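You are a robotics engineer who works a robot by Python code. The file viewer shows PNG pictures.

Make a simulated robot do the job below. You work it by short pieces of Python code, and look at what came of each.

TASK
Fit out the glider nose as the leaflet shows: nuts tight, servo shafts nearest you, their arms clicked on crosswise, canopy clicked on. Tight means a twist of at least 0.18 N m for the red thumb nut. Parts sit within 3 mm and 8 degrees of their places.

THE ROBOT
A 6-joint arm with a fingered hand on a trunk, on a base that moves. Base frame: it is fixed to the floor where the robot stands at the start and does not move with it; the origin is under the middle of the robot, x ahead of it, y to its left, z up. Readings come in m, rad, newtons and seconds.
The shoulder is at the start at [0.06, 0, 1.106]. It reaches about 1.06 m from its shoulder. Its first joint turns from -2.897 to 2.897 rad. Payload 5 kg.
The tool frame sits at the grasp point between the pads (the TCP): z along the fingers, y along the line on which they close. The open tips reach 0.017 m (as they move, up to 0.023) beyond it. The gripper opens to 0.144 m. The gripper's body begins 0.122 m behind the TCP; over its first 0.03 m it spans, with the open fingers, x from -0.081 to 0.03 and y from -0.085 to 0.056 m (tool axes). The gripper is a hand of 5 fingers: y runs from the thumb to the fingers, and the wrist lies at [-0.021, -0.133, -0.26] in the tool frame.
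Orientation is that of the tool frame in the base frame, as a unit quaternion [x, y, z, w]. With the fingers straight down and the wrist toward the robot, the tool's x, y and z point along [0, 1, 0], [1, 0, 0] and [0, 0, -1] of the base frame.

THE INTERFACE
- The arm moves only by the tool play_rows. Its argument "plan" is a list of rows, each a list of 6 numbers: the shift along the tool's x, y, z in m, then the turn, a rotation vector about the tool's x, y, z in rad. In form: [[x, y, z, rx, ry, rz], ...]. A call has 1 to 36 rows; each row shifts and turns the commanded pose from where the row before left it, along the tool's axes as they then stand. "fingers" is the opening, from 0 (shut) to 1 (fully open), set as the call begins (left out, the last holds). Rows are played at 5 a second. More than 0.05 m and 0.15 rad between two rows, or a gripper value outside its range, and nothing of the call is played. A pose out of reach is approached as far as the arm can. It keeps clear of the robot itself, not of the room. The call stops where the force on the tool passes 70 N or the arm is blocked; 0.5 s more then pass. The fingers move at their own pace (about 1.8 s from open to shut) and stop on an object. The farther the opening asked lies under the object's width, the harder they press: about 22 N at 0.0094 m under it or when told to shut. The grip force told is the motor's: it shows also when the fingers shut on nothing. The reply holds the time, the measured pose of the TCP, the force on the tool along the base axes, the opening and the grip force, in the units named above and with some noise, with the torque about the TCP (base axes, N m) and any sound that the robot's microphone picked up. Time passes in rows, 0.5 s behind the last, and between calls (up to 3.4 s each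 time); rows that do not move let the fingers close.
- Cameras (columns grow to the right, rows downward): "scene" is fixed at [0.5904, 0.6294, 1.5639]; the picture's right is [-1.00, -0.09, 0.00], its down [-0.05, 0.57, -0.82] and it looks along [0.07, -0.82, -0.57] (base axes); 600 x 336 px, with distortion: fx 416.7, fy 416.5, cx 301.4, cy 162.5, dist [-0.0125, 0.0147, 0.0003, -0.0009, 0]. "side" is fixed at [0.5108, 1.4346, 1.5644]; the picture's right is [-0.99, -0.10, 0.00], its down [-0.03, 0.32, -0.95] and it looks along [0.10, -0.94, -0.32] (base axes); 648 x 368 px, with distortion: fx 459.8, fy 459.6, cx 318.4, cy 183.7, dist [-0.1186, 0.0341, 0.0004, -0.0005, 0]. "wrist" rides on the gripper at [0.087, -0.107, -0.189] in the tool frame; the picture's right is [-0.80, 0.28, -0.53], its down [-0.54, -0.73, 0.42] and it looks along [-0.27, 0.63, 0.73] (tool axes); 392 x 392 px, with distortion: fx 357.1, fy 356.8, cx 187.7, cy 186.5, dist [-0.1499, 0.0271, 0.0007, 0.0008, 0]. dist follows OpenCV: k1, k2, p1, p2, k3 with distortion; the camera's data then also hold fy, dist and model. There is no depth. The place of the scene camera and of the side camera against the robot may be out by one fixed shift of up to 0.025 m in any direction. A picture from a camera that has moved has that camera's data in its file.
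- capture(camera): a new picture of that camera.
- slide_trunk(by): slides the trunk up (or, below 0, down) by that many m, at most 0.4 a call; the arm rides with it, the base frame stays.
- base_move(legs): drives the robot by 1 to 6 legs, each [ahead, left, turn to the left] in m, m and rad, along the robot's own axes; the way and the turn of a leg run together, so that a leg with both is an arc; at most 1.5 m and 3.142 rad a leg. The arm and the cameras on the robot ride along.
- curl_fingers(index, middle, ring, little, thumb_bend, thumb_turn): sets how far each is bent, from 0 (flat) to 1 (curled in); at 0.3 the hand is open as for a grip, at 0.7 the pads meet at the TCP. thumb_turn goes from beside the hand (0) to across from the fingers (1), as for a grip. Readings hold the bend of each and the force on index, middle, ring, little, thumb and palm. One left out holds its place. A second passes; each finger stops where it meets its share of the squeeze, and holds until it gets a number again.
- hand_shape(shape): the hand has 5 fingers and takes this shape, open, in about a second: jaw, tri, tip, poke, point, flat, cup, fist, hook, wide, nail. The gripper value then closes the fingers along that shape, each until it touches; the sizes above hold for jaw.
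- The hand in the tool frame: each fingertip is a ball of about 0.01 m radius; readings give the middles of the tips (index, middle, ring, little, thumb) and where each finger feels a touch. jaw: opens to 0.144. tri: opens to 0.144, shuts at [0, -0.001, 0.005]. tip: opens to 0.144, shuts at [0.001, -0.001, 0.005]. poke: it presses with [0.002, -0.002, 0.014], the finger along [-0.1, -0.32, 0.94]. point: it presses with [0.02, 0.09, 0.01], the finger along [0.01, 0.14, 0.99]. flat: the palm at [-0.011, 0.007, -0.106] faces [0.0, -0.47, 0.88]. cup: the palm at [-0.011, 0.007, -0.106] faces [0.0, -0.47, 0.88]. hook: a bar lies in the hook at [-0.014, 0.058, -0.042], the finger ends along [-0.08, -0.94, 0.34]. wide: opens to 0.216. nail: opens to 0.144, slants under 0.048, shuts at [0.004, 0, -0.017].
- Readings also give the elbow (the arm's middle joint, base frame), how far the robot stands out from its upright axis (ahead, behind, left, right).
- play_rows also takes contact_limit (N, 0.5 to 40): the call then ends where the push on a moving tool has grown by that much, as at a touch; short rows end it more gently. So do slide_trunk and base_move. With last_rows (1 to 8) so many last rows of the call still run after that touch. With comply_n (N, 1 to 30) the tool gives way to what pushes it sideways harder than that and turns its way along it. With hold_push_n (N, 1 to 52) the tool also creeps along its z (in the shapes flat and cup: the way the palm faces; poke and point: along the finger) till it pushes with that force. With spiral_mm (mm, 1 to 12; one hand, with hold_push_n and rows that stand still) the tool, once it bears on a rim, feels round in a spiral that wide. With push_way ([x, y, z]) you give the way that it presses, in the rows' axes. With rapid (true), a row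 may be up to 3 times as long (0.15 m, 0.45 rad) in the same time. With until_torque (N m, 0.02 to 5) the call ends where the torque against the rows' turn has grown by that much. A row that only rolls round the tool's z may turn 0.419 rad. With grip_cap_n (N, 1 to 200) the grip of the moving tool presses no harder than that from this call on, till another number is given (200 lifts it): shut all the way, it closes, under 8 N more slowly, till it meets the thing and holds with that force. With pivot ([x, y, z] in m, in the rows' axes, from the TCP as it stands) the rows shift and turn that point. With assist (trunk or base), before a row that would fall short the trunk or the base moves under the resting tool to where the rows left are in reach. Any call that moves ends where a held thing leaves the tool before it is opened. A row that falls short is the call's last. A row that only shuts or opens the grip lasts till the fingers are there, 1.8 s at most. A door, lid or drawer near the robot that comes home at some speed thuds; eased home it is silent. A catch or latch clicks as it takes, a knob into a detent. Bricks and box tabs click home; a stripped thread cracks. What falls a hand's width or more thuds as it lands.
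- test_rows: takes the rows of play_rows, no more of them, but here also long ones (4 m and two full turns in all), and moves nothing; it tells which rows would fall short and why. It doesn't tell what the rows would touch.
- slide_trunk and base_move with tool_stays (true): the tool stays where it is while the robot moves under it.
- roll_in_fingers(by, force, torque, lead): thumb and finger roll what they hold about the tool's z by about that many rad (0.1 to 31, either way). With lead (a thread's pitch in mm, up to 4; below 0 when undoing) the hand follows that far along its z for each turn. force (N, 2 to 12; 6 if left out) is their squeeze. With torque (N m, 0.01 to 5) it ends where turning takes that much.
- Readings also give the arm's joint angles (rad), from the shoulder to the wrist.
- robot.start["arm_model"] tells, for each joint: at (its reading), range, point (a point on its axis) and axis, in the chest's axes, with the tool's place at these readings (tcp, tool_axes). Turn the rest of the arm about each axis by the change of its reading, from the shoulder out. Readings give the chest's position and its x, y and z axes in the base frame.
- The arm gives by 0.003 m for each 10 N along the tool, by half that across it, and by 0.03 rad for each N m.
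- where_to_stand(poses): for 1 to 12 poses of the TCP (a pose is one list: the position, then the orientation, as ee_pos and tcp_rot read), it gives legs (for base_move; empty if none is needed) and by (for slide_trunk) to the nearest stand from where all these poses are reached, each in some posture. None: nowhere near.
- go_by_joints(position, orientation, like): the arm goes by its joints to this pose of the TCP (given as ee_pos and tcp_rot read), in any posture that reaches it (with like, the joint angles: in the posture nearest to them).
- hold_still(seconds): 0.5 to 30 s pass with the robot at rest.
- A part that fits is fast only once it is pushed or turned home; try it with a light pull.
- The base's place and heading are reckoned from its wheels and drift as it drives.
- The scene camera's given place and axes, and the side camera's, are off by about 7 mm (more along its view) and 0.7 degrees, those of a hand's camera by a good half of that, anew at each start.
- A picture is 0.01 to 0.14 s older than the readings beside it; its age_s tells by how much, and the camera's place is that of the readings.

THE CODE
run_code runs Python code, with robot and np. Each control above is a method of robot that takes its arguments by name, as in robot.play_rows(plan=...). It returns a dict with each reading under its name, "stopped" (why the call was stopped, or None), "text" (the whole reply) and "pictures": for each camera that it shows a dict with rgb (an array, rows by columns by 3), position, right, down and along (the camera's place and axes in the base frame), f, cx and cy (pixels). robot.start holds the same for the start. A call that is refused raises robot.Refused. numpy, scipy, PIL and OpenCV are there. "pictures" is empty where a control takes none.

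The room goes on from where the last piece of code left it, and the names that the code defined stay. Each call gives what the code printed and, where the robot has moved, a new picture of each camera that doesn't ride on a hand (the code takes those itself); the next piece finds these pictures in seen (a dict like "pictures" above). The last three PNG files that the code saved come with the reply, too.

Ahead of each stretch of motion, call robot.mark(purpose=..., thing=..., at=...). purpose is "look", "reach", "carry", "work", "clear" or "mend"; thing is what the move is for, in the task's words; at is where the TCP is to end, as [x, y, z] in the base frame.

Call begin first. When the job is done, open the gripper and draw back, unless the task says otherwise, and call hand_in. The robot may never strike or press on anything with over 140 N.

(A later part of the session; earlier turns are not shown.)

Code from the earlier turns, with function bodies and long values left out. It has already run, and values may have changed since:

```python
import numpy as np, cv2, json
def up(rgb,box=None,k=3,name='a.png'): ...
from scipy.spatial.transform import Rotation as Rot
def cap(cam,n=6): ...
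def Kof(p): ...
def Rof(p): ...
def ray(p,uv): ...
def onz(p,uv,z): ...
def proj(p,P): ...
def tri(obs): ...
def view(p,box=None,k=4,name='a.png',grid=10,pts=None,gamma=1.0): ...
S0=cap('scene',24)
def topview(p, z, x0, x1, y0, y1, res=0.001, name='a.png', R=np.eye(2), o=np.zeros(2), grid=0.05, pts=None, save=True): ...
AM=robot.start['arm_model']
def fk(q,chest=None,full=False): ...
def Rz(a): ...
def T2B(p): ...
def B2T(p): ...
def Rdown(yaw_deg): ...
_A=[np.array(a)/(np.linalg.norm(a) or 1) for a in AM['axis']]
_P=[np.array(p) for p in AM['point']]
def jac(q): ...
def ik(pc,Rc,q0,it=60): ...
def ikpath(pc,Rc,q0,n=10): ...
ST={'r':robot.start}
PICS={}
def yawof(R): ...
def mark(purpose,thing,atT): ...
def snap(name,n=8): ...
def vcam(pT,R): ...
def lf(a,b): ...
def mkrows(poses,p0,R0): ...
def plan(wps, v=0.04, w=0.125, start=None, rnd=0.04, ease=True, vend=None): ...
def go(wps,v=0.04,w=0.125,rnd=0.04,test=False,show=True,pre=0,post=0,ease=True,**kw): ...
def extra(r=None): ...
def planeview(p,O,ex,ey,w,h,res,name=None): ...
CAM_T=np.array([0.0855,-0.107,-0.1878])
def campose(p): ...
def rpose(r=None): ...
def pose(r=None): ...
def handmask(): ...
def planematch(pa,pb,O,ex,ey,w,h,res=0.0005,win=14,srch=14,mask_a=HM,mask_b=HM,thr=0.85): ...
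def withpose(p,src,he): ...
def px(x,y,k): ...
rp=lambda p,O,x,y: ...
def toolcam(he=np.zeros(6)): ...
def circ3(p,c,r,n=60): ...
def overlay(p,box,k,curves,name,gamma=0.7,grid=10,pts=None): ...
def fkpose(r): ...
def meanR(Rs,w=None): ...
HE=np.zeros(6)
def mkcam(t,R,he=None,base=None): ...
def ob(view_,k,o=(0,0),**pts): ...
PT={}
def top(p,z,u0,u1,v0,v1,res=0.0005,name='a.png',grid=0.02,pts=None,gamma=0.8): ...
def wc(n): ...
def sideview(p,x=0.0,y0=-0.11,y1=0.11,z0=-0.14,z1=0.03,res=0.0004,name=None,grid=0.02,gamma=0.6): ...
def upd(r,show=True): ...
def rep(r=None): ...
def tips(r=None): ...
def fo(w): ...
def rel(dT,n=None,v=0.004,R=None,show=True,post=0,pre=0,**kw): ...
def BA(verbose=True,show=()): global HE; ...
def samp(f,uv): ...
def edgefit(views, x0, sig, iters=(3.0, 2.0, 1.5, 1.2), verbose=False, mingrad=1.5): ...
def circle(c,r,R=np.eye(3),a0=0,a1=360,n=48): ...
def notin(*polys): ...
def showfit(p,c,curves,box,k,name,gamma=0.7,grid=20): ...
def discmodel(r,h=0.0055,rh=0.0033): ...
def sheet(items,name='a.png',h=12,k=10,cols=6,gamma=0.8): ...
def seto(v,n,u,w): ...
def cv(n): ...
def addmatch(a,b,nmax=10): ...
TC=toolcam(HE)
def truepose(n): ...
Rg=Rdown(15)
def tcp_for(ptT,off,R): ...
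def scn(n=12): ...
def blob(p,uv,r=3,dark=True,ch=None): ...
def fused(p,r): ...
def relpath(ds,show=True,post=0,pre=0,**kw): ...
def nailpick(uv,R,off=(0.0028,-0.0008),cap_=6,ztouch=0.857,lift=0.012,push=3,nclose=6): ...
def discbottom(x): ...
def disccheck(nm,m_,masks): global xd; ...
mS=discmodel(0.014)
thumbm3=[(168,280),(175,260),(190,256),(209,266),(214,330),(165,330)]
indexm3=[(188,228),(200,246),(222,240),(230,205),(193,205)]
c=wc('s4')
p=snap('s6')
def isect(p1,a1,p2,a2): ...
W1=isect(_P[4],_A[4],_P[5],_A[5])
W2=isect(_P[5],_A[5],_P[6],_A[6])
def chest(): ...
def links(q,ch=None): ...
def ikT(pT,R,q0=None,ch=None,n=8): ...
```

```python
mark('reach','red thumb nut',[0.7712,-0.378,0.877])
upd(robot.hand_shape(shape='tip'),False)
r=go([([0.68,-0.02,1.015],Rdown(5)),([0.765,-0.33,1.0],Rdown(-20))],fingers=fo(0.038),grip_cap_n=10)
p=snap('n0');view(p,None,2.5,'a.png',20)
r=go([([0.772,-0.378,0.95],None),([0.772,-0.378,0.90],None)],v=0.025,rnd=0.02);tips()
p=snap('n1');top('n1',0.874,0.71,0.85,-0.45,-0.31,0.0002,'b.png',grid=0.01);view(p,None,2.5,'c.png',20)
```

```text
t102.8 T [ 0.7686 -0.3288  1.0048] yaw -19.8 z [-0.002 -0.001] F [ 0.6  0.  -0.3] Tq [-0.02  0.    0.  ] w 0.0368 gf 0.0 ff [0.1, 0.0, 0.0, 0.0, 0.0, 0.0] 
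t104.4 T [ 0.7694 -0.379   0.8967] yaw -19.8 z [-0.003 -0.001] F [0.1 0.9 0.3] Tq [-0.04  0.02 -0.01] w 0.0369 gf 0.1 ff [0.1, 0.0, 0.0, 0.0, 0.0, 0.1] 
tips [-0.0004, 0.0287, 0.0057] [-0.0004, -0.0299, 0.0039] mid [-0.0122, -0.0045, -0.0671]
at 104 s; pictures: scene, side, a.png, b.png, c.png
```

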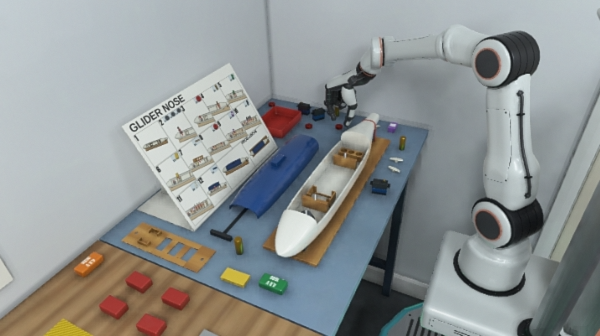

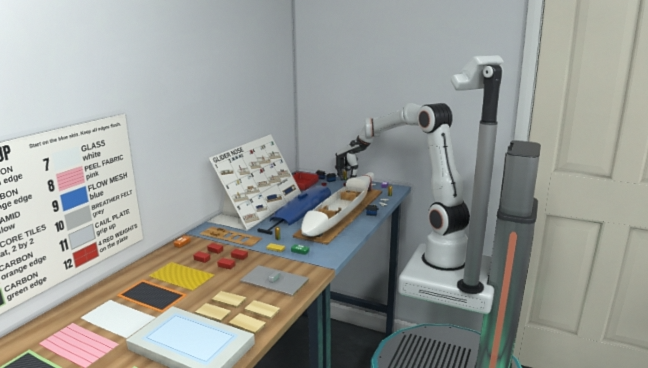

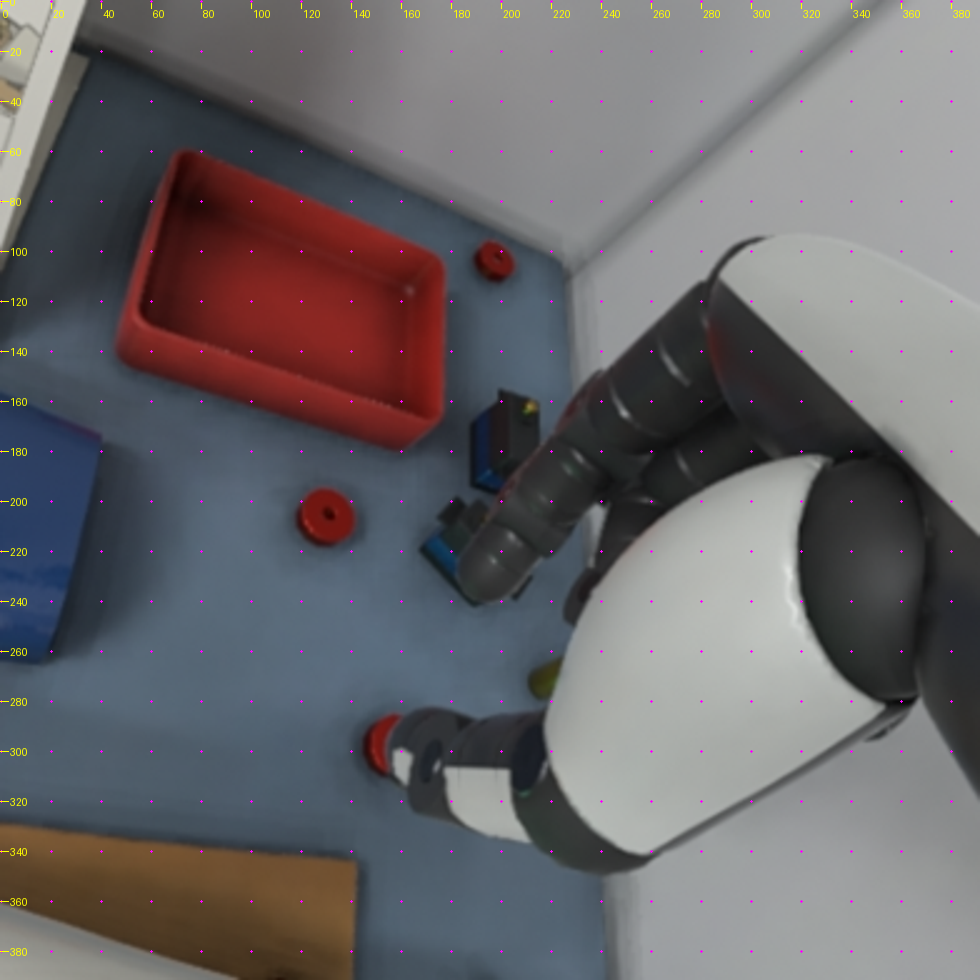

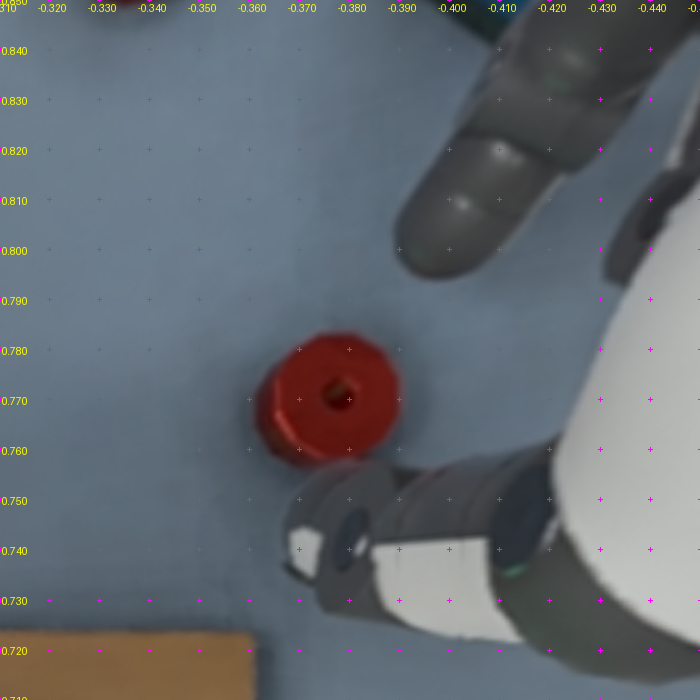

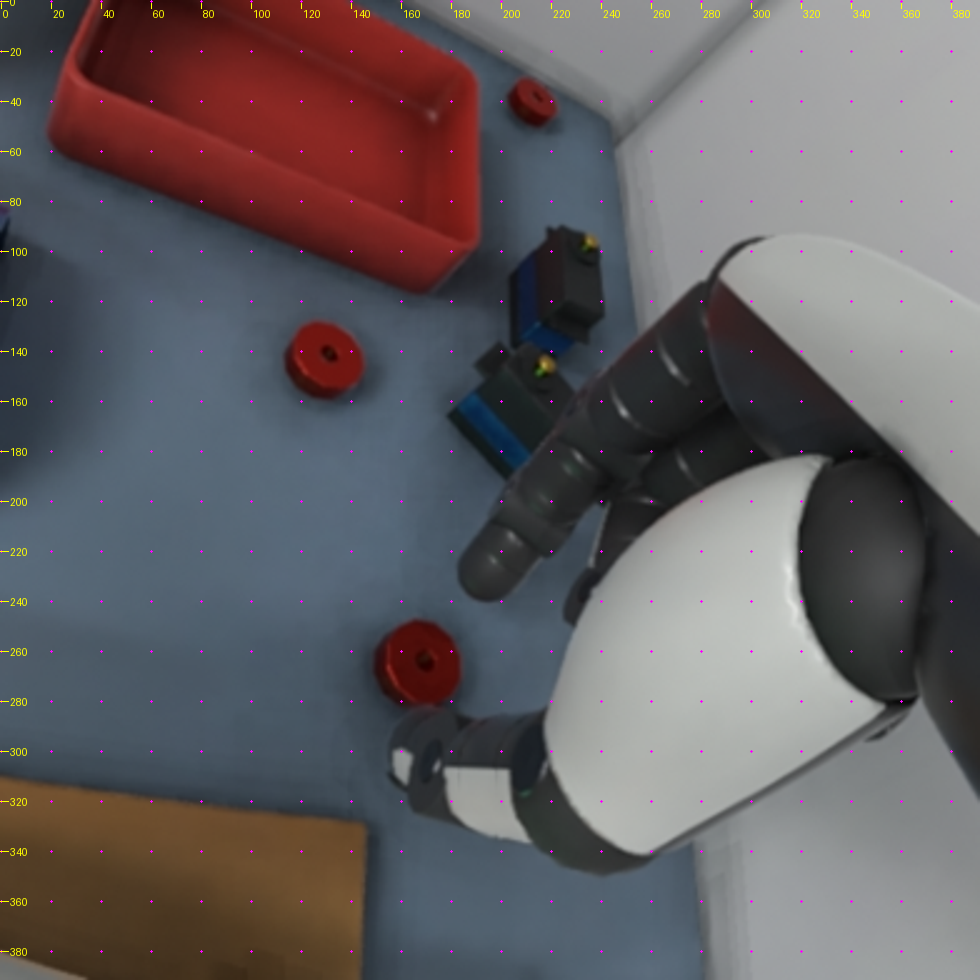

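```python
r=nailpick((0.771,-0.3777),Rdown(-20),off=(0.0,-0.0012),ztouch=0.879,cap_=8,push=4)
p=snap('n2')
def nutmodel(r=0.0122,h=0.010,rh=0.003):
    def m(x):
        R=Rot.from_rotvec([x[3],x[4],0]).as_matrix();c=x[:3]
        return [circle(c,r,R,0,200,30),circle(c,rh,R,n=20),circle(c+R[:,2]*x[5],r,R,-100,20,24)]
    return m
view(p,(140,215,230,305),9,'a.png',20,gamma=0.6);view(scn(),(310,100,370,150),12,'b.png',gamma=0.7)
```

```text
t106.9 T [ 0.7729 -0.3778  0.8786] yaw -20.3 z [0.004 0.004] F [ 0.1 -0.3  0.1] Tq [ 0.02 -0.02  0.02] w 0.0374 gf 0.0 ff [0.0, 0.0, 0.0, 0.0, 0.2, 0.0] STOP:stopped in row 6: the force on the tool changed by as much as was asked; the commanded pose now lies on the row's line, as far along as the tool got
    ["stopped in row 6: the force on the tool changed by as much as was asked; the commanded pose now lies on the row's line, as far along as the tool got"]
tips [-0.0004, 0.0287, 0.0057] [-0.0004, -0.0299, 0.0039] mid [-0.0122, -0.0045, -0.0671]
t107.6 T [ 0.7726 -0.3776  0.8783] yaw -20.3 z [0.004 0.004] F [-0.3 -0.2  4.7] Tq [ 0.04  0.11 -0.03] w 0.0375 gf 0.0 ff [1.1, 0.0, 0.0, 0.1, 4.0, 0.0] 
    ['mean force: [0.12, 0.06, 3.33]', 'touch: [[0.0047, 0.031, 0.0176], -, -, -, [0.0054, -0.0344, 0.0179]]']
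t109.3 T [ 0.7727 -0.3774  0.8782] yaw -20.3 z [0.003 0.005] F [-1.1  0.9  4.2] Tq [ 0.05  0.07 -0.01] w 0.0189 gf 7.9 ff [7.7, 0.1, 0.0, 0.0, 9.9, 0.0] 
    ['mean force: [-0.44, 0.42, 4.41]', 'touch: [[0.0021, 0.0121, 0.0072], -, -, -, [-0.0001, -0.0173, 0.0095]]']
tips [0.0008, 0.0194, 0.0059] [0.0006, -0.021, 0.0056] mid [-0.0124, -0.0052, -0.0753]
t110.7 T [ 0.7722 -0.3774  0.9066] yaw -20.4 z [0.005 0.004] F [-0.2 -0.2 -0.2] Tq [-0.01 -0.    0.04] w 0.0173 gf 8.6 ff [7.6, 0.0, 0.1, 0.0, 7.2, 0.0] 
    ['touch: [[0.0023, 0.0118, 0.0059], -, -, -, [-0.0018, -0.0127, 0.0059]]']
tips [0.0008, 0.0194, 0.0059] [0.0006, -0.021, 0.0056] mid [-0.012, -0.0025, -0.0835]
at 111 s; pictures: scene, side, a.png, b.png
```

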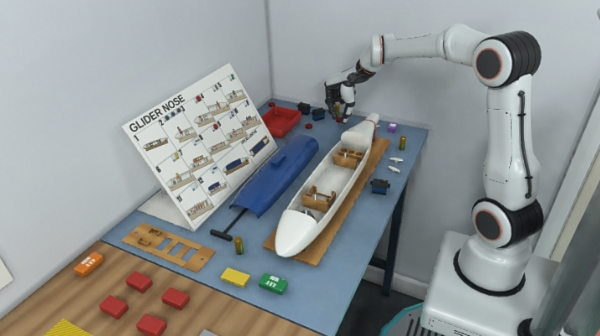

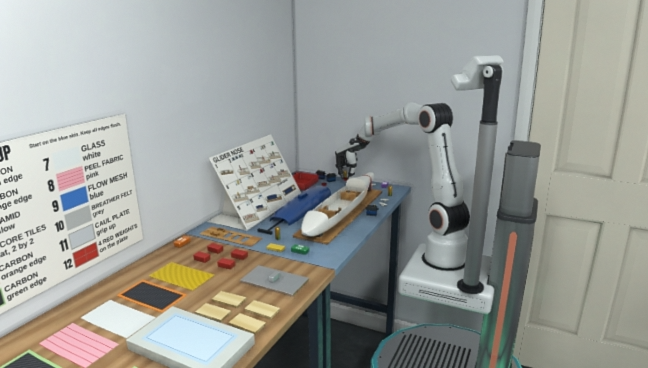

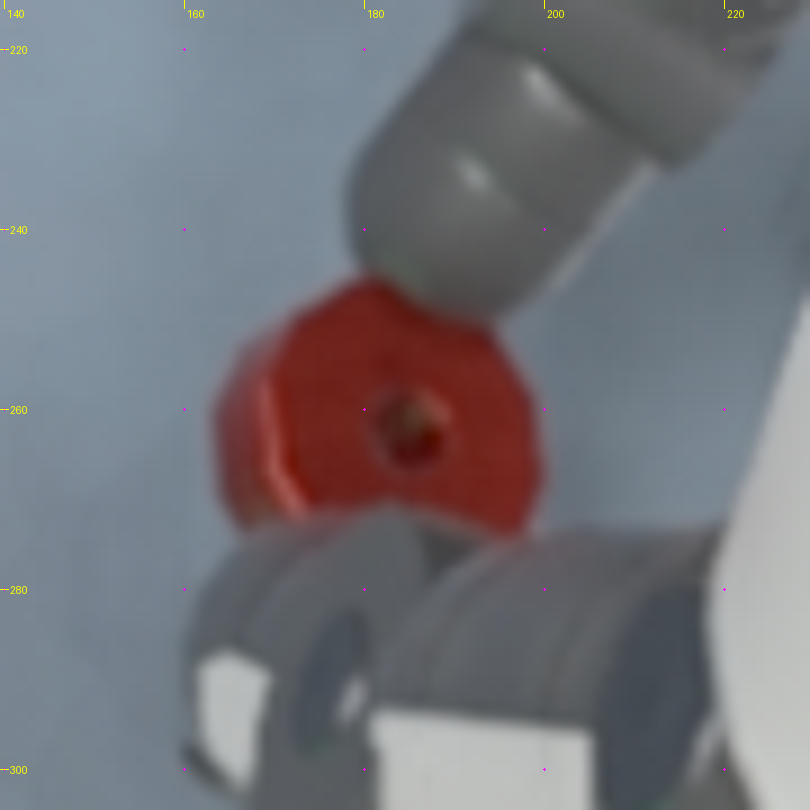

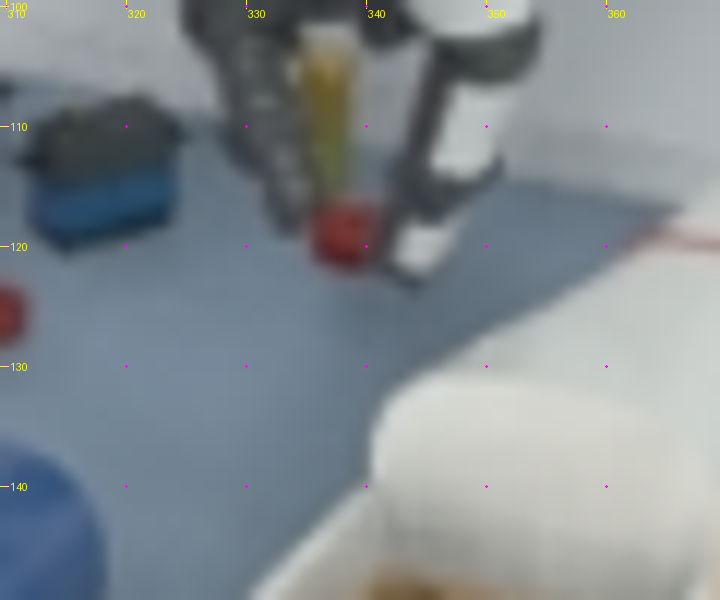

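```python
def nutm(x,r=0.0122):
    R=Rot.from_rotvec([x[3],x[4],0]).as_matrix();c=x[:3];r=x[6] if len(x)>6 else r
    return [circle(c,r,R,-60,260,48),circle(c,0.0031,R,n=20),circle(c+R[:,2]*x[5],r,R,-100,20,24)]
t,R=fused(PICS['n1'],PICS['n1']['r']);x0=(T2B([0.771,-0.3777,0.874])-t)@R
xn,tg=edgefit([(PICS['n1'],TC,nutm,notin([(155,280),(200,278),(200,330),(150,330)]))],np.r_[x0,0,0,0.009,0.0122],[.002,.002,.0002,.003,.003,.003,.002],verbose=True);print(B2T(t+R@xn[:3]))
NM=notin([(160,273),(180,268),(225,270),(225,300),(155,300)],[(175,235),(179,247),(190,253),(203,249),(210,225)])
xn2,tg=edgefit([(PICS['n2'],TC,nutm,NM)],np.r_[0.0007,-0.0008,0.0042,0,0,xn[5],xn[6]],[.002,.002,.001,.2,.2,.0002,.0001],verbose=True)
showfit(PICS['n2'],TC,nutm(xn2),(150,225,220,295),9,'c.png')
def nutbottom(x): return x[:3]+Rot.from_rotvec([x[3],x[4],0]).as_matrix()[:,2]*0.011
tg_=tcp_for(PT['studN']+[0,0,0.010],nutbottom(xn2),Rg)
mark('carry','red thumb nut',tg_-[0,0,0.012])
r=go([([0.765,-0.365,1.0],Rdown(-18)),([0.68,-0.12,1.02],Rdown(0)),(tg_+[0,-0.01,0.04],Rg),(tg_+[0,0,0.015],None),(tg_,None)],rnd=0.025)
def nutcheck(nm,stud,box=(270,170,350,240)):
    global xn2
    p=snap(nm);c=wc(nm);xn2,tg=edgefit([(p,TC,nutm,NM)],xn2,[.002,.002,.001,.2,.2,.0002,.0001],verbose=True)
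    t,R=pose();Sn=scn();d=B2T(R@(nutbottom(xn2)-xn2[:3]));mo=B2T(t+R@xn2[:3])+d
    print('model',mo,'stud',PT[stud])
    overlay(p,(130,210,240,320),7,[proj(c,circle(T2B(PT[stud]),0.0025,n=16))]+[proj(TC,L) for L in nutm(xn2)],'a.png',grid=20)
    overlay(Sn,box,10,[proj(Sn,(L@R.T+t)[::3]) for L in nutm(xn2)[:2]],'b.png')
    return mo
hb=nutcheck('n3','studN')
```

```text
fit [ 0.0022  0.0009  0.0227 -0.0003 -0.0004  0.0079  0.0126] sd [0.0001 0.0001 0.0002 0.003  0.003  0.0003 0.0001] n 79 med px 0.17994044456598102
[ 0.7709 -0.3773  0.874 ]
fit [-0.0008 -0.0019  0.0039  0.0733  0.0084  0.0082  0.0127] sd [0.0004 0.0005 0.0009 0.0263 0.0172 0.0002 0.0001] n 58 med px 0.19702841518621483
t115.3 T [0.6565 0.1248 0.9563] yaw 15.2 z [-0.002 -0.006] F [-0.1 -0.1  0.5] Tq [ 0.02  0.02 -0.01] w 0.0177 gf 7.6 ff [7.5, 0.0, 0.0, 0.1, 7.4, 0.0] 
    ['touch: [[0.0021, 0.0122, 0.0064], -, -, -, [-0.0009, -0.0133, 0.0058]]']
fit [ 0.0002 -0.0019  0.0033  0.0013  0.1003  0.0085  0.0127] sd [0.0004 0.0005 0.0009 0.0246 0.0184 0.0002 0.0001] n 59 med px 0.26821903886709597
model [0.6543 0.1255 0.942 ] stud [0.6552 0.1235 0.9346]
at 115 s; pictures: scene, side, c.png, a.png, b.png
```

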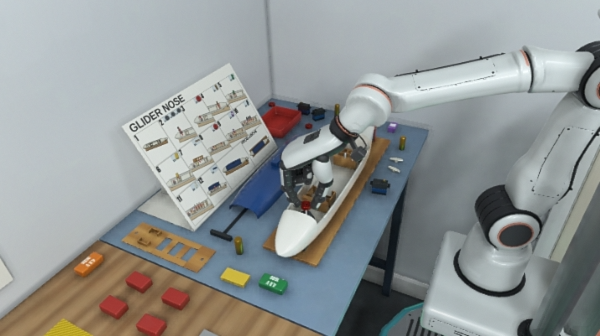

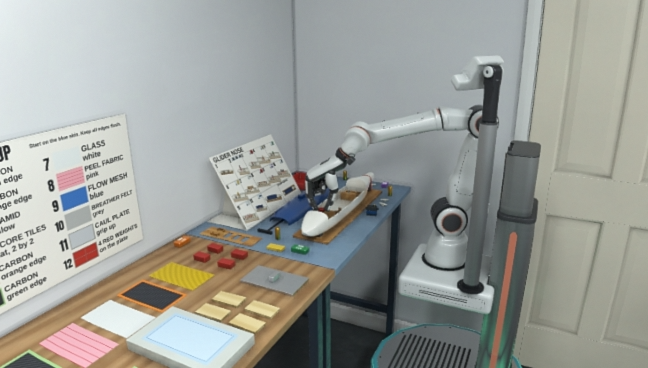

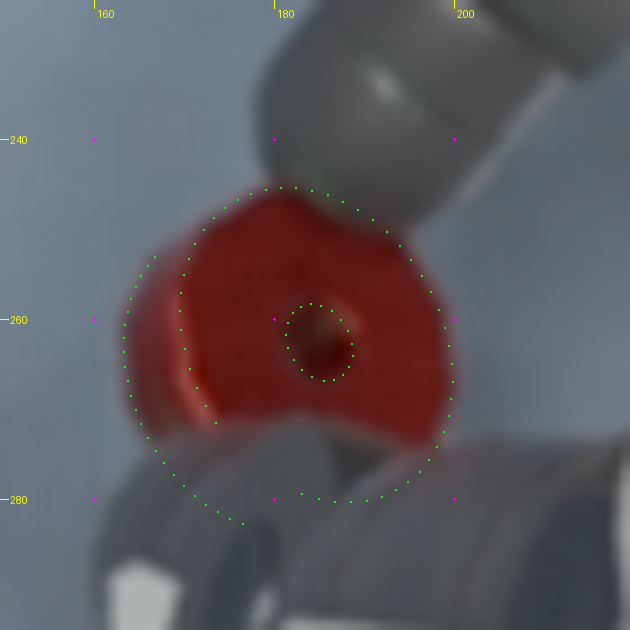

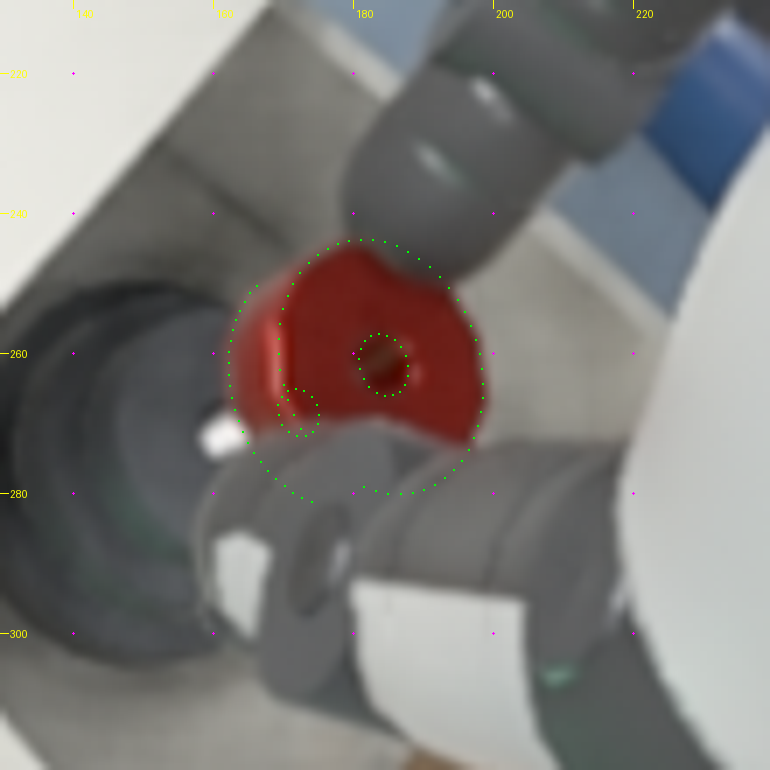

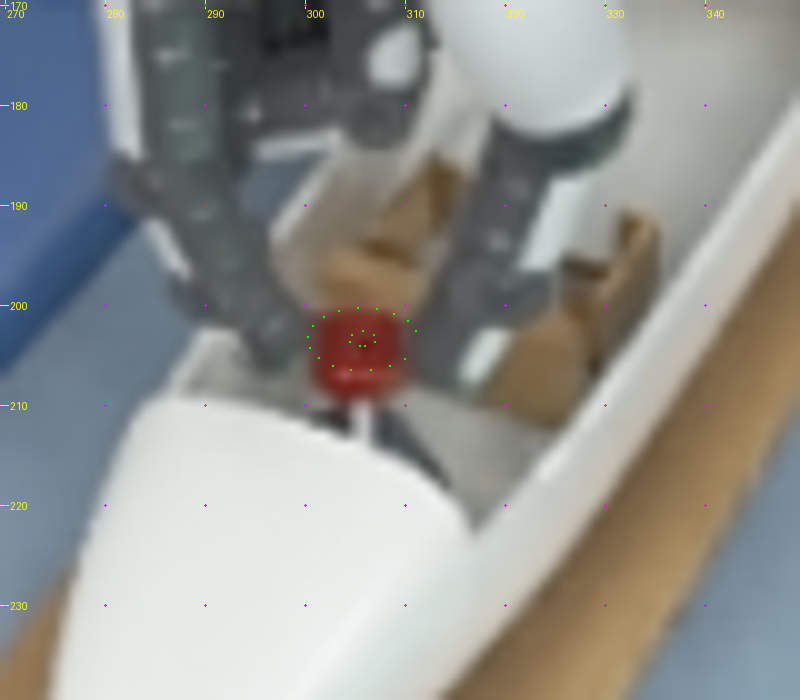

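```python
def poly(c,rf,R,ang,n=10,per=5):
    rv=rf/np.cos(np.pi/n);a=ang+np.pi/n+np.arange(n+1)*2*np.pi/n;V=np.array(c)+rv*np.c_[np.cos(a),np.sin(a),0*a]@R.T
    s=np.linspace(0.15,0.85,per)[:,None];return [V[i]*(1-s)+V[i+1]*s for i in range(n)],a[:-1]+np.pi/n
def nutpoly(x,camdir_ang,rf=None,h=None,hole=True,ang0=None):
    R=Rot.from_rotvec([x[3],x[4],0]).as_matrix();c=x[:3];rf=rf or x[7];h=h or x[6]
    T_,an=poly(c,rf,R,x[5]);B_,_=poly(c+R[:,2]*h,rf,R,x[5])
    if ang0 is not None: an=an-x[5]+ang0
    near=np.cos(an-camdir_ang)>0.25;far=np.cos(an-camdir_ang)<0.05
    return [t for t,f in zip(T_,far) if f]+[b for b,f in zip(B_,near) if f]+([circle(c,0.0031,R,n=16)] if hole else [])
CA=np.arctan2(-0.117,0.094)
def fitnut(views_fn,x0,sig):
    best=None
    for a in np.arange(0,36,6):
        y=np.array(x0,float);y[5]=np.radians(a);vs=views_fn(y[5]);x,tg=edgefit(vs,y,sig)
        e=np.concatenate([np.abs(((proj(c,np.vstack(m_(x)))-t)*n).sum(1))[ok] for (p,c,m_,mk),(t,n,ok) in zip(vs,tg)]);sc=np.mean(np.minimum(e,0.6))
        if best is None or sc<best[0]: best=(sc,x,vs)
    print('nut',best[1],'score',round(best[0],3));return best[1],best[2]
mk1=notin([(155,280),(200,278),(200,330),(150,330)])
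x1,vs=fitnut(lambda a0:[(PICS['n1'],TC,lambda x:nutpoly(x,CA,ang0=a0),mk1)],np.r_[xn[:3],0,0,0,0.008,0.012],[.002,.002,.0002,.003,.003,.3,.003,.002])
showfit(PICS['n1'],TC,vs[0][2](x1),(140,235,195,295),10,'c.png')
NH,NR=x1[6],x1[7]
def nutfit(nm,x0,useS=True,Sn=None):
    p=PICS[nm];t,R=fused(p,p['r'])
    if useS:
        Sn=Sn or scn();St=dict(Sn);St.update(position=(Sn['position']-t)@R,right=Sn['right']@R,down=Sn['down']@R,along=Sn['along']@R);sa=np.arctan2(St['position'][1],St['position'][0])
    vf=lambda a0:[(p,TC,lambda x:nutpoly(x,CA,NR,NH,ang0=a0),NM)]+([(St,St,lambda x:[L[1::2] for L in nutpoly(x,sa,NR,NH,False,a0)],None)] if useS else [])
    x,vs=fitnut(vf,np.r_[x0[:5],0],[.002,.002,.0007,.1,.1,.3])
    showfit(p,TC,vs[0][2](x),(150,230,215,290),10,'a.png')
    print('bottom',B2T(t+R@nutbottom(x)))
    return x
x2=nutfit('n2',[0.0005,-0.001,0.0042,0,0],False)
x3=nutfit('n3',[0.0005,-0.001,0.0042,0,0],False)
x3=nutfit('n3',[0.0005,-0.001,0.0042,0,0],True)
```

```text
nut [0.0021 0.0011 0.0227 0.0001 0.0001 0.317  0.0084 0.0123] score 0.165
nut [-0.0008 -0.0018  0.0041 -0.001   0.0079  0.7108] score 0.197
bottom [ 0.7703 -0.3774  0.8916]
nut [ 0.     -0.0016  0.004   0.0131 -0.0063 -0.0425] score 0.286
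bottom [0.6548 0.1243 0.9412]
nut [-0.0001 -0.0015  0.0042 -0.0097  0.0201 -0.0599] score 0.278
bottom [0.6551 0.1245 0.9411]
at 115 s; pictures: c.png, a.png
```

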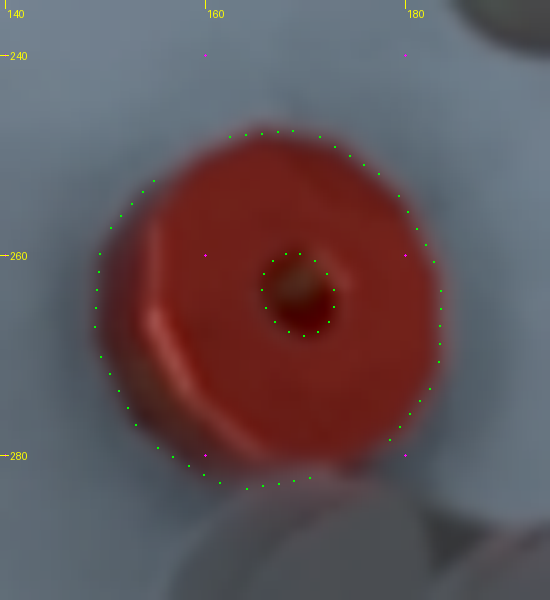

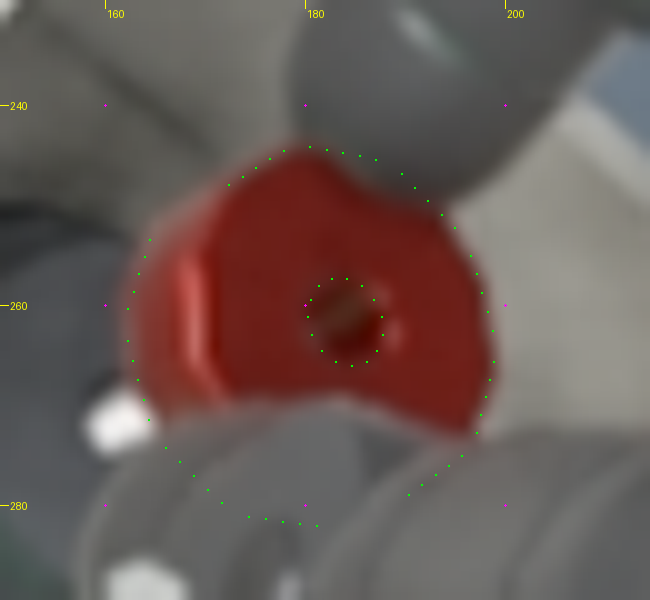

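```python
r=relpath([[0.0002,-0.0009,-0.0015]]+[[0,0,-0.0015]]*14,contact_limit=3);tips()
p=snap('n4');view(p,(130,210,240,320),7,'a.png',20,gamma=0.7);view(scn(),(270,170,350,240),10,'b.png',gamma=0.7)
```

```text
t118.4 T [0.6566 0.1234 0.9402] yaw 15.2 z [-0.004 -0.006] F [-0.2  0.3 -0.9] Tq [ 0.02  0.02 -0.01] w 0.0217 gf 7.3 ff [6.9, 0.1, 0.0, 0.0, 7.9, 0.0] STOP:stopped in row 13: the force on the tool changed by as much as was asked; the commanded pose now lies on the row's line, as far along as the tool got
    ['touch: [[0.0021, 0.0129, 0.0064], -, -, -, [-0.0012, -0.0123, 0.0058]]', "stopped in row 13: the force on the tool changed by as much as was asked; the commanded pose now lies on the row's line, as far along as the tool got"]
tips [0.0012, 0.0202, 0.0049] [-0.0003, -0.0205, 0.0038] mid [-0.012, -0.0025, -0.0835]
at 118 s; pictures: scene, side, a.png, b.png
```

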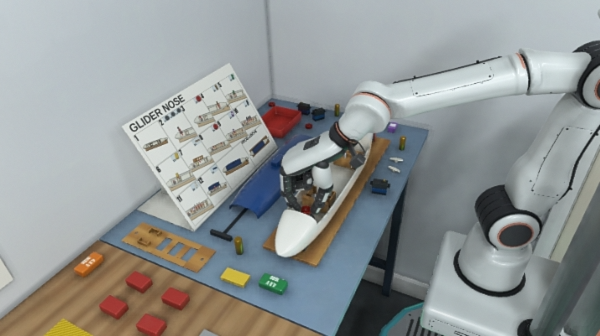

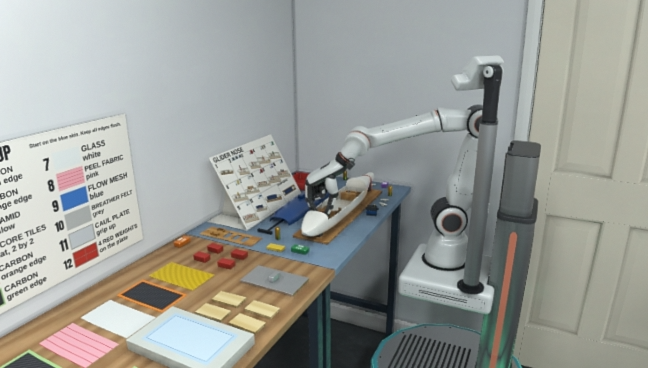

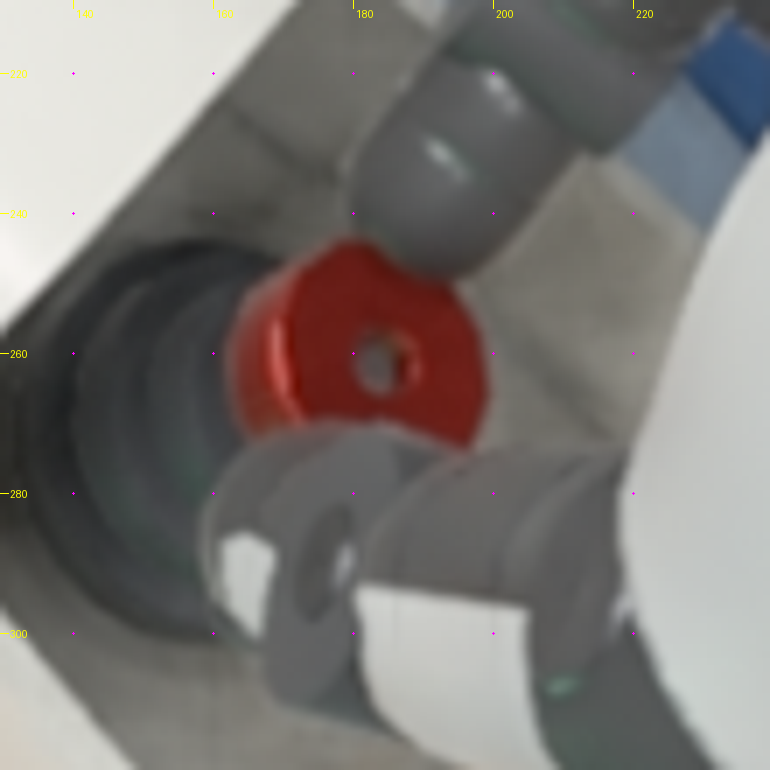

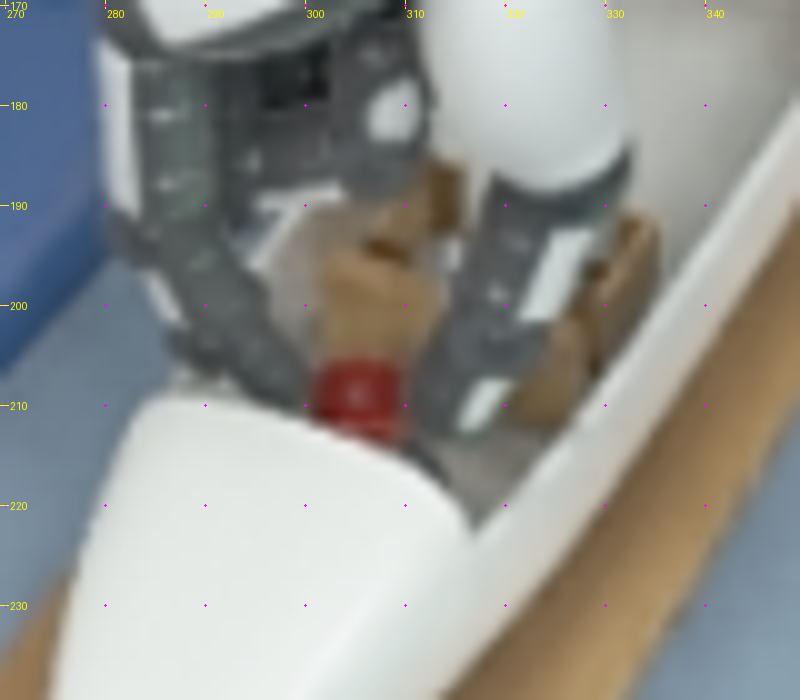

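```python
mark('work','red thumb nut',[0.6566,0.1234,0.934])
r=upd(robot.play_rows(plan=[[0.]*6]*3,hold_push_n=2))
p=snap('n5')
r=upd(robot.roll_in_fingers(by=6.28,force=6,torque=0.1,lead=1.5));tips();print(r['text'][-400:])
p=snap('n6');view(p,(130,210,240,320),7,'a.png',20,gamma=0.7);view(scn(),(270,170,350,240),10,'b.png',gamma=0.7)
```

```text
t119.1 T [0.6567 0.123  0.9395] yaw 15.2 z [-0.003 -0.006] F [1.4 3.3 3. ] Tq [ 0.02  0.03 -0.02] w 0.0218 gf 8.2 ff [8.2, 0.1, 0.0, 0.0, 8.1, 0.0] 
    ['mean force: [-0.37, 2.21, 0.57]', 'touch: [[0.0018, 0.0143, 0.0044], -, -, -, [-0.0007, -0.0121, 0.0049]]']
t146.9 T [0.6524 0.113  0.9467] yaw -77.4 z [-0.     0.022] F [-0.9  0.3  3.2] Tq [ 0.01 -0.03 -0.01] w 0.0 gf 4.6 ff [0.0, 0.1, 0.1, 0.0, 0.1, 0.0] STOP:the grip shut on nothing
    ['mean force: [-0.93, 0.25, 3.03]', 'fingers rolled: 4.311', 'strokes: 7', 'stopped: the grip shut on nothing']
tips [0.0024, 0.0, 0.0041] [-0.0004, -0.0174, 0.0037] mid [-0.0125, -0.0035, -0.0823]
.063, 0.0, 1.77, -1.194, 1.943, 1.442]
elbow: [0.2559, -0.1093, 1.2797]
trunk travel left (down, up): [-0.337, 0.253]
robot x, y, heading: [0.1421, -0.1086, -0.359]
stands out: [0.558, 0.319, 0.343, 0.319]
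chest position: [0.1415, -0.107, 0.927]
chest axes: [[0.936, -0.3519, -0.0005], [0.3519, 0.936, -0.001], [0.0008, 0.0008, 1.0]]
fingers rolled: 4.311
strokes: 7
stopped: the grip shut on nothing
at 147 s; pictures: scene, side, a.png, b.png
```

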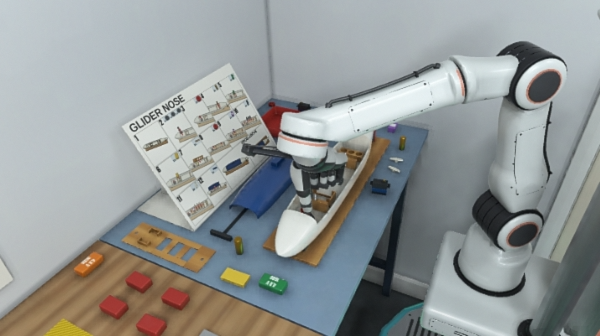

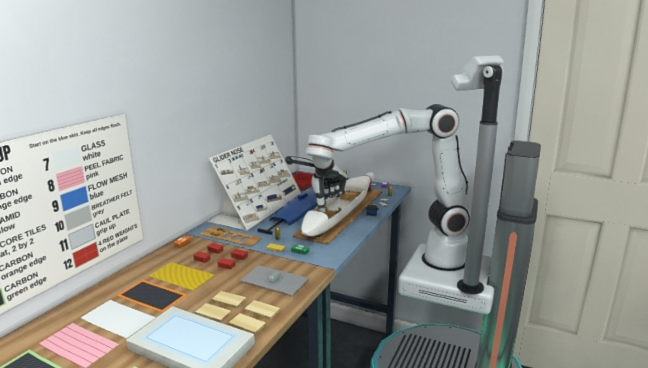

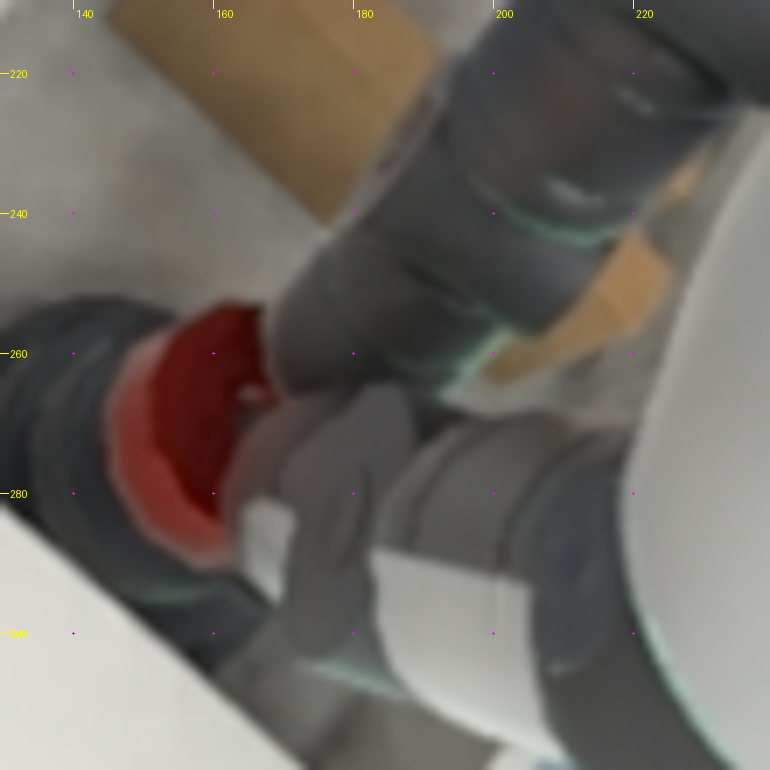

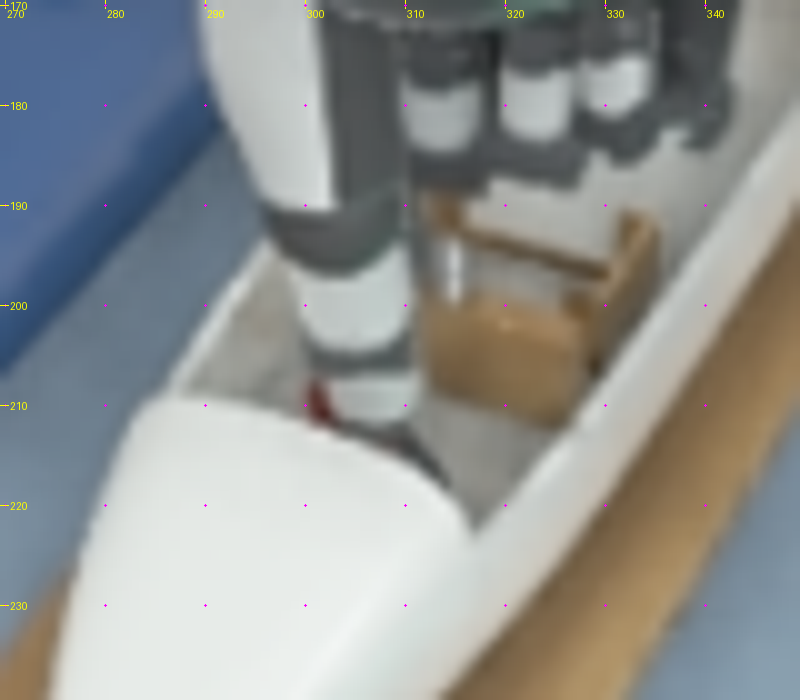

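```python
print(r['text'])
Sn=scn(16)
def shift(pa,pb,box):
    g=lambda p:cv2.cvtColor(p['rgbf'],cv2.COLOR_RGB2GRAY)[box[1]:box[3],box[0]:box[2]]
    W=np.eye(2,3,dtype=np.float32);cc,W=cv2.findTransformECC(g(pa),g(pb),W,cv2.MOTION_TRANSLATION,(3,100,1e-6),None,1);return W[:,2].round(2),round(cc,3)
for nm,b in dict(nose=(270,225,315,262),board=(300,250,330,272),board2=(255,232,280,256),tail=(360,108,385,128),boardR=(375,130,395,150),tray=(120,215,220,275)).items(): print(nm,shift(S0,Sn,b))
view(PICS['n6'],None,2.5,'a.png',20,gamma=0.7)
c=wc('n6');overlay(PICS['n6'],(120,235,200,310),10,[proj(c,circle(T2B(PT['studN']),0.0025,n=16)),proj(c,circle(T2B(PT['studN']),0.0125,n=40)),proj(c,circle(T2B(PT['studN']-[0,0,0.016]),0.014,n=40))],'b.png',grid=20,gamma=0.6)
view(cap('side',12),(285,150,365,240),9,'c.png',gamma=0.8)
```

```text
t: 146.9
ee_pos: [0.6512, -0.122, 0.9467]
tcp_rot: [0.998, -0.068, 0.003, -0.01]
ft_force: [-0.7, 0.6, 3.2]
mean force: [-0.93, 0.25, 3.03]
ft_torque: [0.0, -0.03, -0.01]
grip_width: 0.0
gripper_force: 4.6
shape: tip
bend: [0.71, 1.0, 1.0, 1.0, 0.66, 1.0]
finger forces: [0.0, 0.1, 0.1, 0.0, 0.1, 0.0]
fingertips: [[0.0024, 0.0, 0.0041], [-0.0125, -0.0035, -0.0823], [-0.0353, -0.0069, -0.0905], [-0.0521, -0.0081, -0.0989], [-0.0004, -0.0174, 0.0037]]
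joint angles: [-0.651, 0.063, 0.0, 1.77, -1.194, 1.943, 1.442]
elbow: [0.2559, -0.1093, 1.2797]
trunk travel left (down, up): [-0.337, 0.253]
robot x, y, heading: [0.1421, -0.1086, -0.359]
stands out: [0.558, 0.319, 0.343, 0.319]
chest position: [0.1415, -0.107, 0.927]
chest axes: [[0.936, -0.3519, -0.0005], [0.3519, 0.936, -0.001], [0.0008, 0.0008, 1.0]]
fingers rolled: 4.311
strokes: 7
stopped: the grip shut on nothing
nose (array([0.08, 0.03], dtype=float32), 0.999)
board (array([0.05, 0.08], dtype=float32), 0.983)
board2 (array([-0.02,  0.01], dtype=float32), 1.0)
Traceback (most recent call last):
  File "code56", line 7, in <module>
    for nm,b in dict(nose=(270,225,315,262),board=(300,250,330,272),board2=(255,232,280,256),tail=(360,108,385,128),boardR=(375,130,395,150),tray=(120,215,220,275)).items(): print(nm,shift(S0,Sn,b))
                                                                                                                                                                                       ~~~~~^^^^^^^^^
  File "code56", line 6, in shift
    W=np.eye(2,3,dtype=np.float32);cc,W=cv2.findTransformECC(g(pa),g(pb),W,cv2.MOTION_TRANSLATION,(3,100,1e-6),None,1);return W[:,2].round(2),round(cc,3)
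                                        ~~~~~~~~~~~~~~~~~~~~^^^^^^^^^^^^^^^^^^^^^^^^^^^^^^^^^^^^^^^^^^^^^^^^^^^^^^^^^^
cv2.error: OpenCV(4.12.0) /io/opencv/modules/video/src/ecc.cpp:574: error: (-7:Iterations do not converge) NaN encountered. in function 'findTransformECC'
at 147 s; pictures: none, as the robot has not moved
```

```python
view(PICS['n6'],None,2.5,'a.png',20,gamma=0.7)
c=wc('n6');overlay(PICS['n6'],(120,235,200,310),10,[proj(c,circle(T2B(PT['studN']),0.0025,n=16)),proj(c,circle(T2B(PT['studN']),0.0125,n=40)),proj(c,circle(T2B(PT['studN']-[0,0,0.016]),0.014,n=40))],'b.png',grid=20,gamma=0.6)
view(cap('side',12),(285,150,365,240),9,'c.png',gamma=0.8)
```

```text
at 147 s; pictures: a.png, b.png, c.png
```

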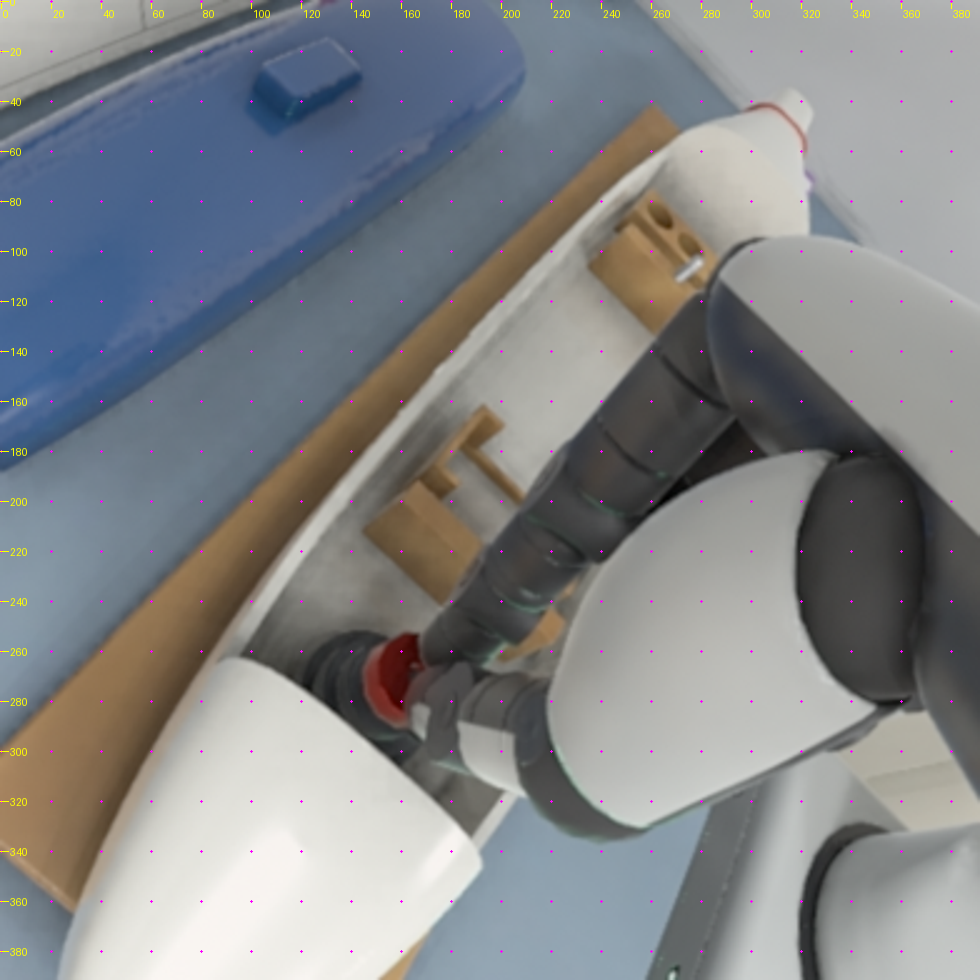

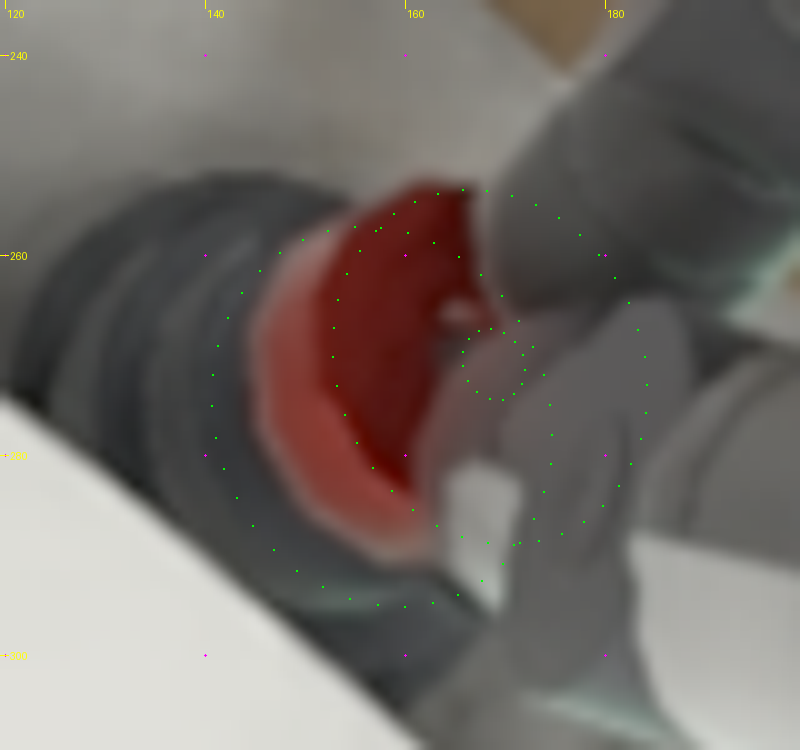

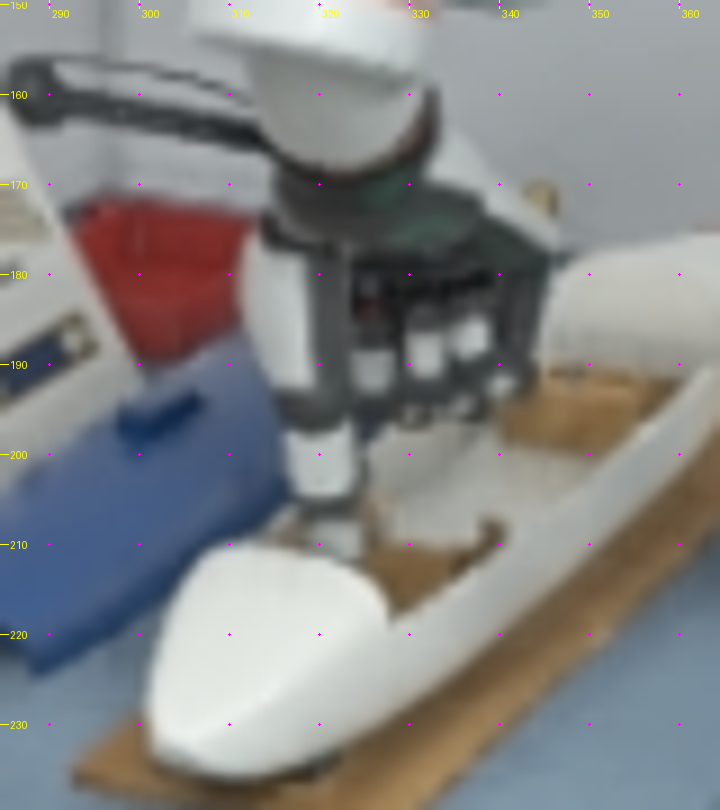

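```python
mark('mend','red thumb nut',[0.6566,0.1234,0.962])
r=go([([0.653,0.114,0.962],Rdown(-72)),([0.655,0.120,0.966],Rdown(-35))],v=0.012,w=0.12,rnd=0.005,ease=False,show=False)
r=go([([0.6564,0.1238,0.964],Rdown(30))],v=0.012,w=0.125,fingers=fo(0.036));tips()
p=snap('n7');c=wc('n7')
overlay(p,(120,235,200,310),10,[proj(c,circle(T2B(PT['studN']),0.0025,n=16)),proj(c,circle(T2B(PT['studN']),0.0125,n=40))],'a.png',grid=20,gamma=0.6)
view(scn(),(280,180,340,230),14,'b.png',gamma=0.7)
```

```text
t151.5 T [0.6559 0.1236 0.9632] yaw 30.3 z [ 0.004 -0.001] F [0.7 0.1 0.4] Tq [-0.    0.01 -0.04] w 0.0345 gf 0.1 ff [0.1, 0.0, 0.1, 0.0, 0.0, 0.0] 
tips [0.0001, 0.0271, 0.0051] [-0.0008, -0.0289, 0.0042] mid [-0.0121, -0.0055, -0.0672]
at 151 s; pictures: scene, side, a.png, b.png
```

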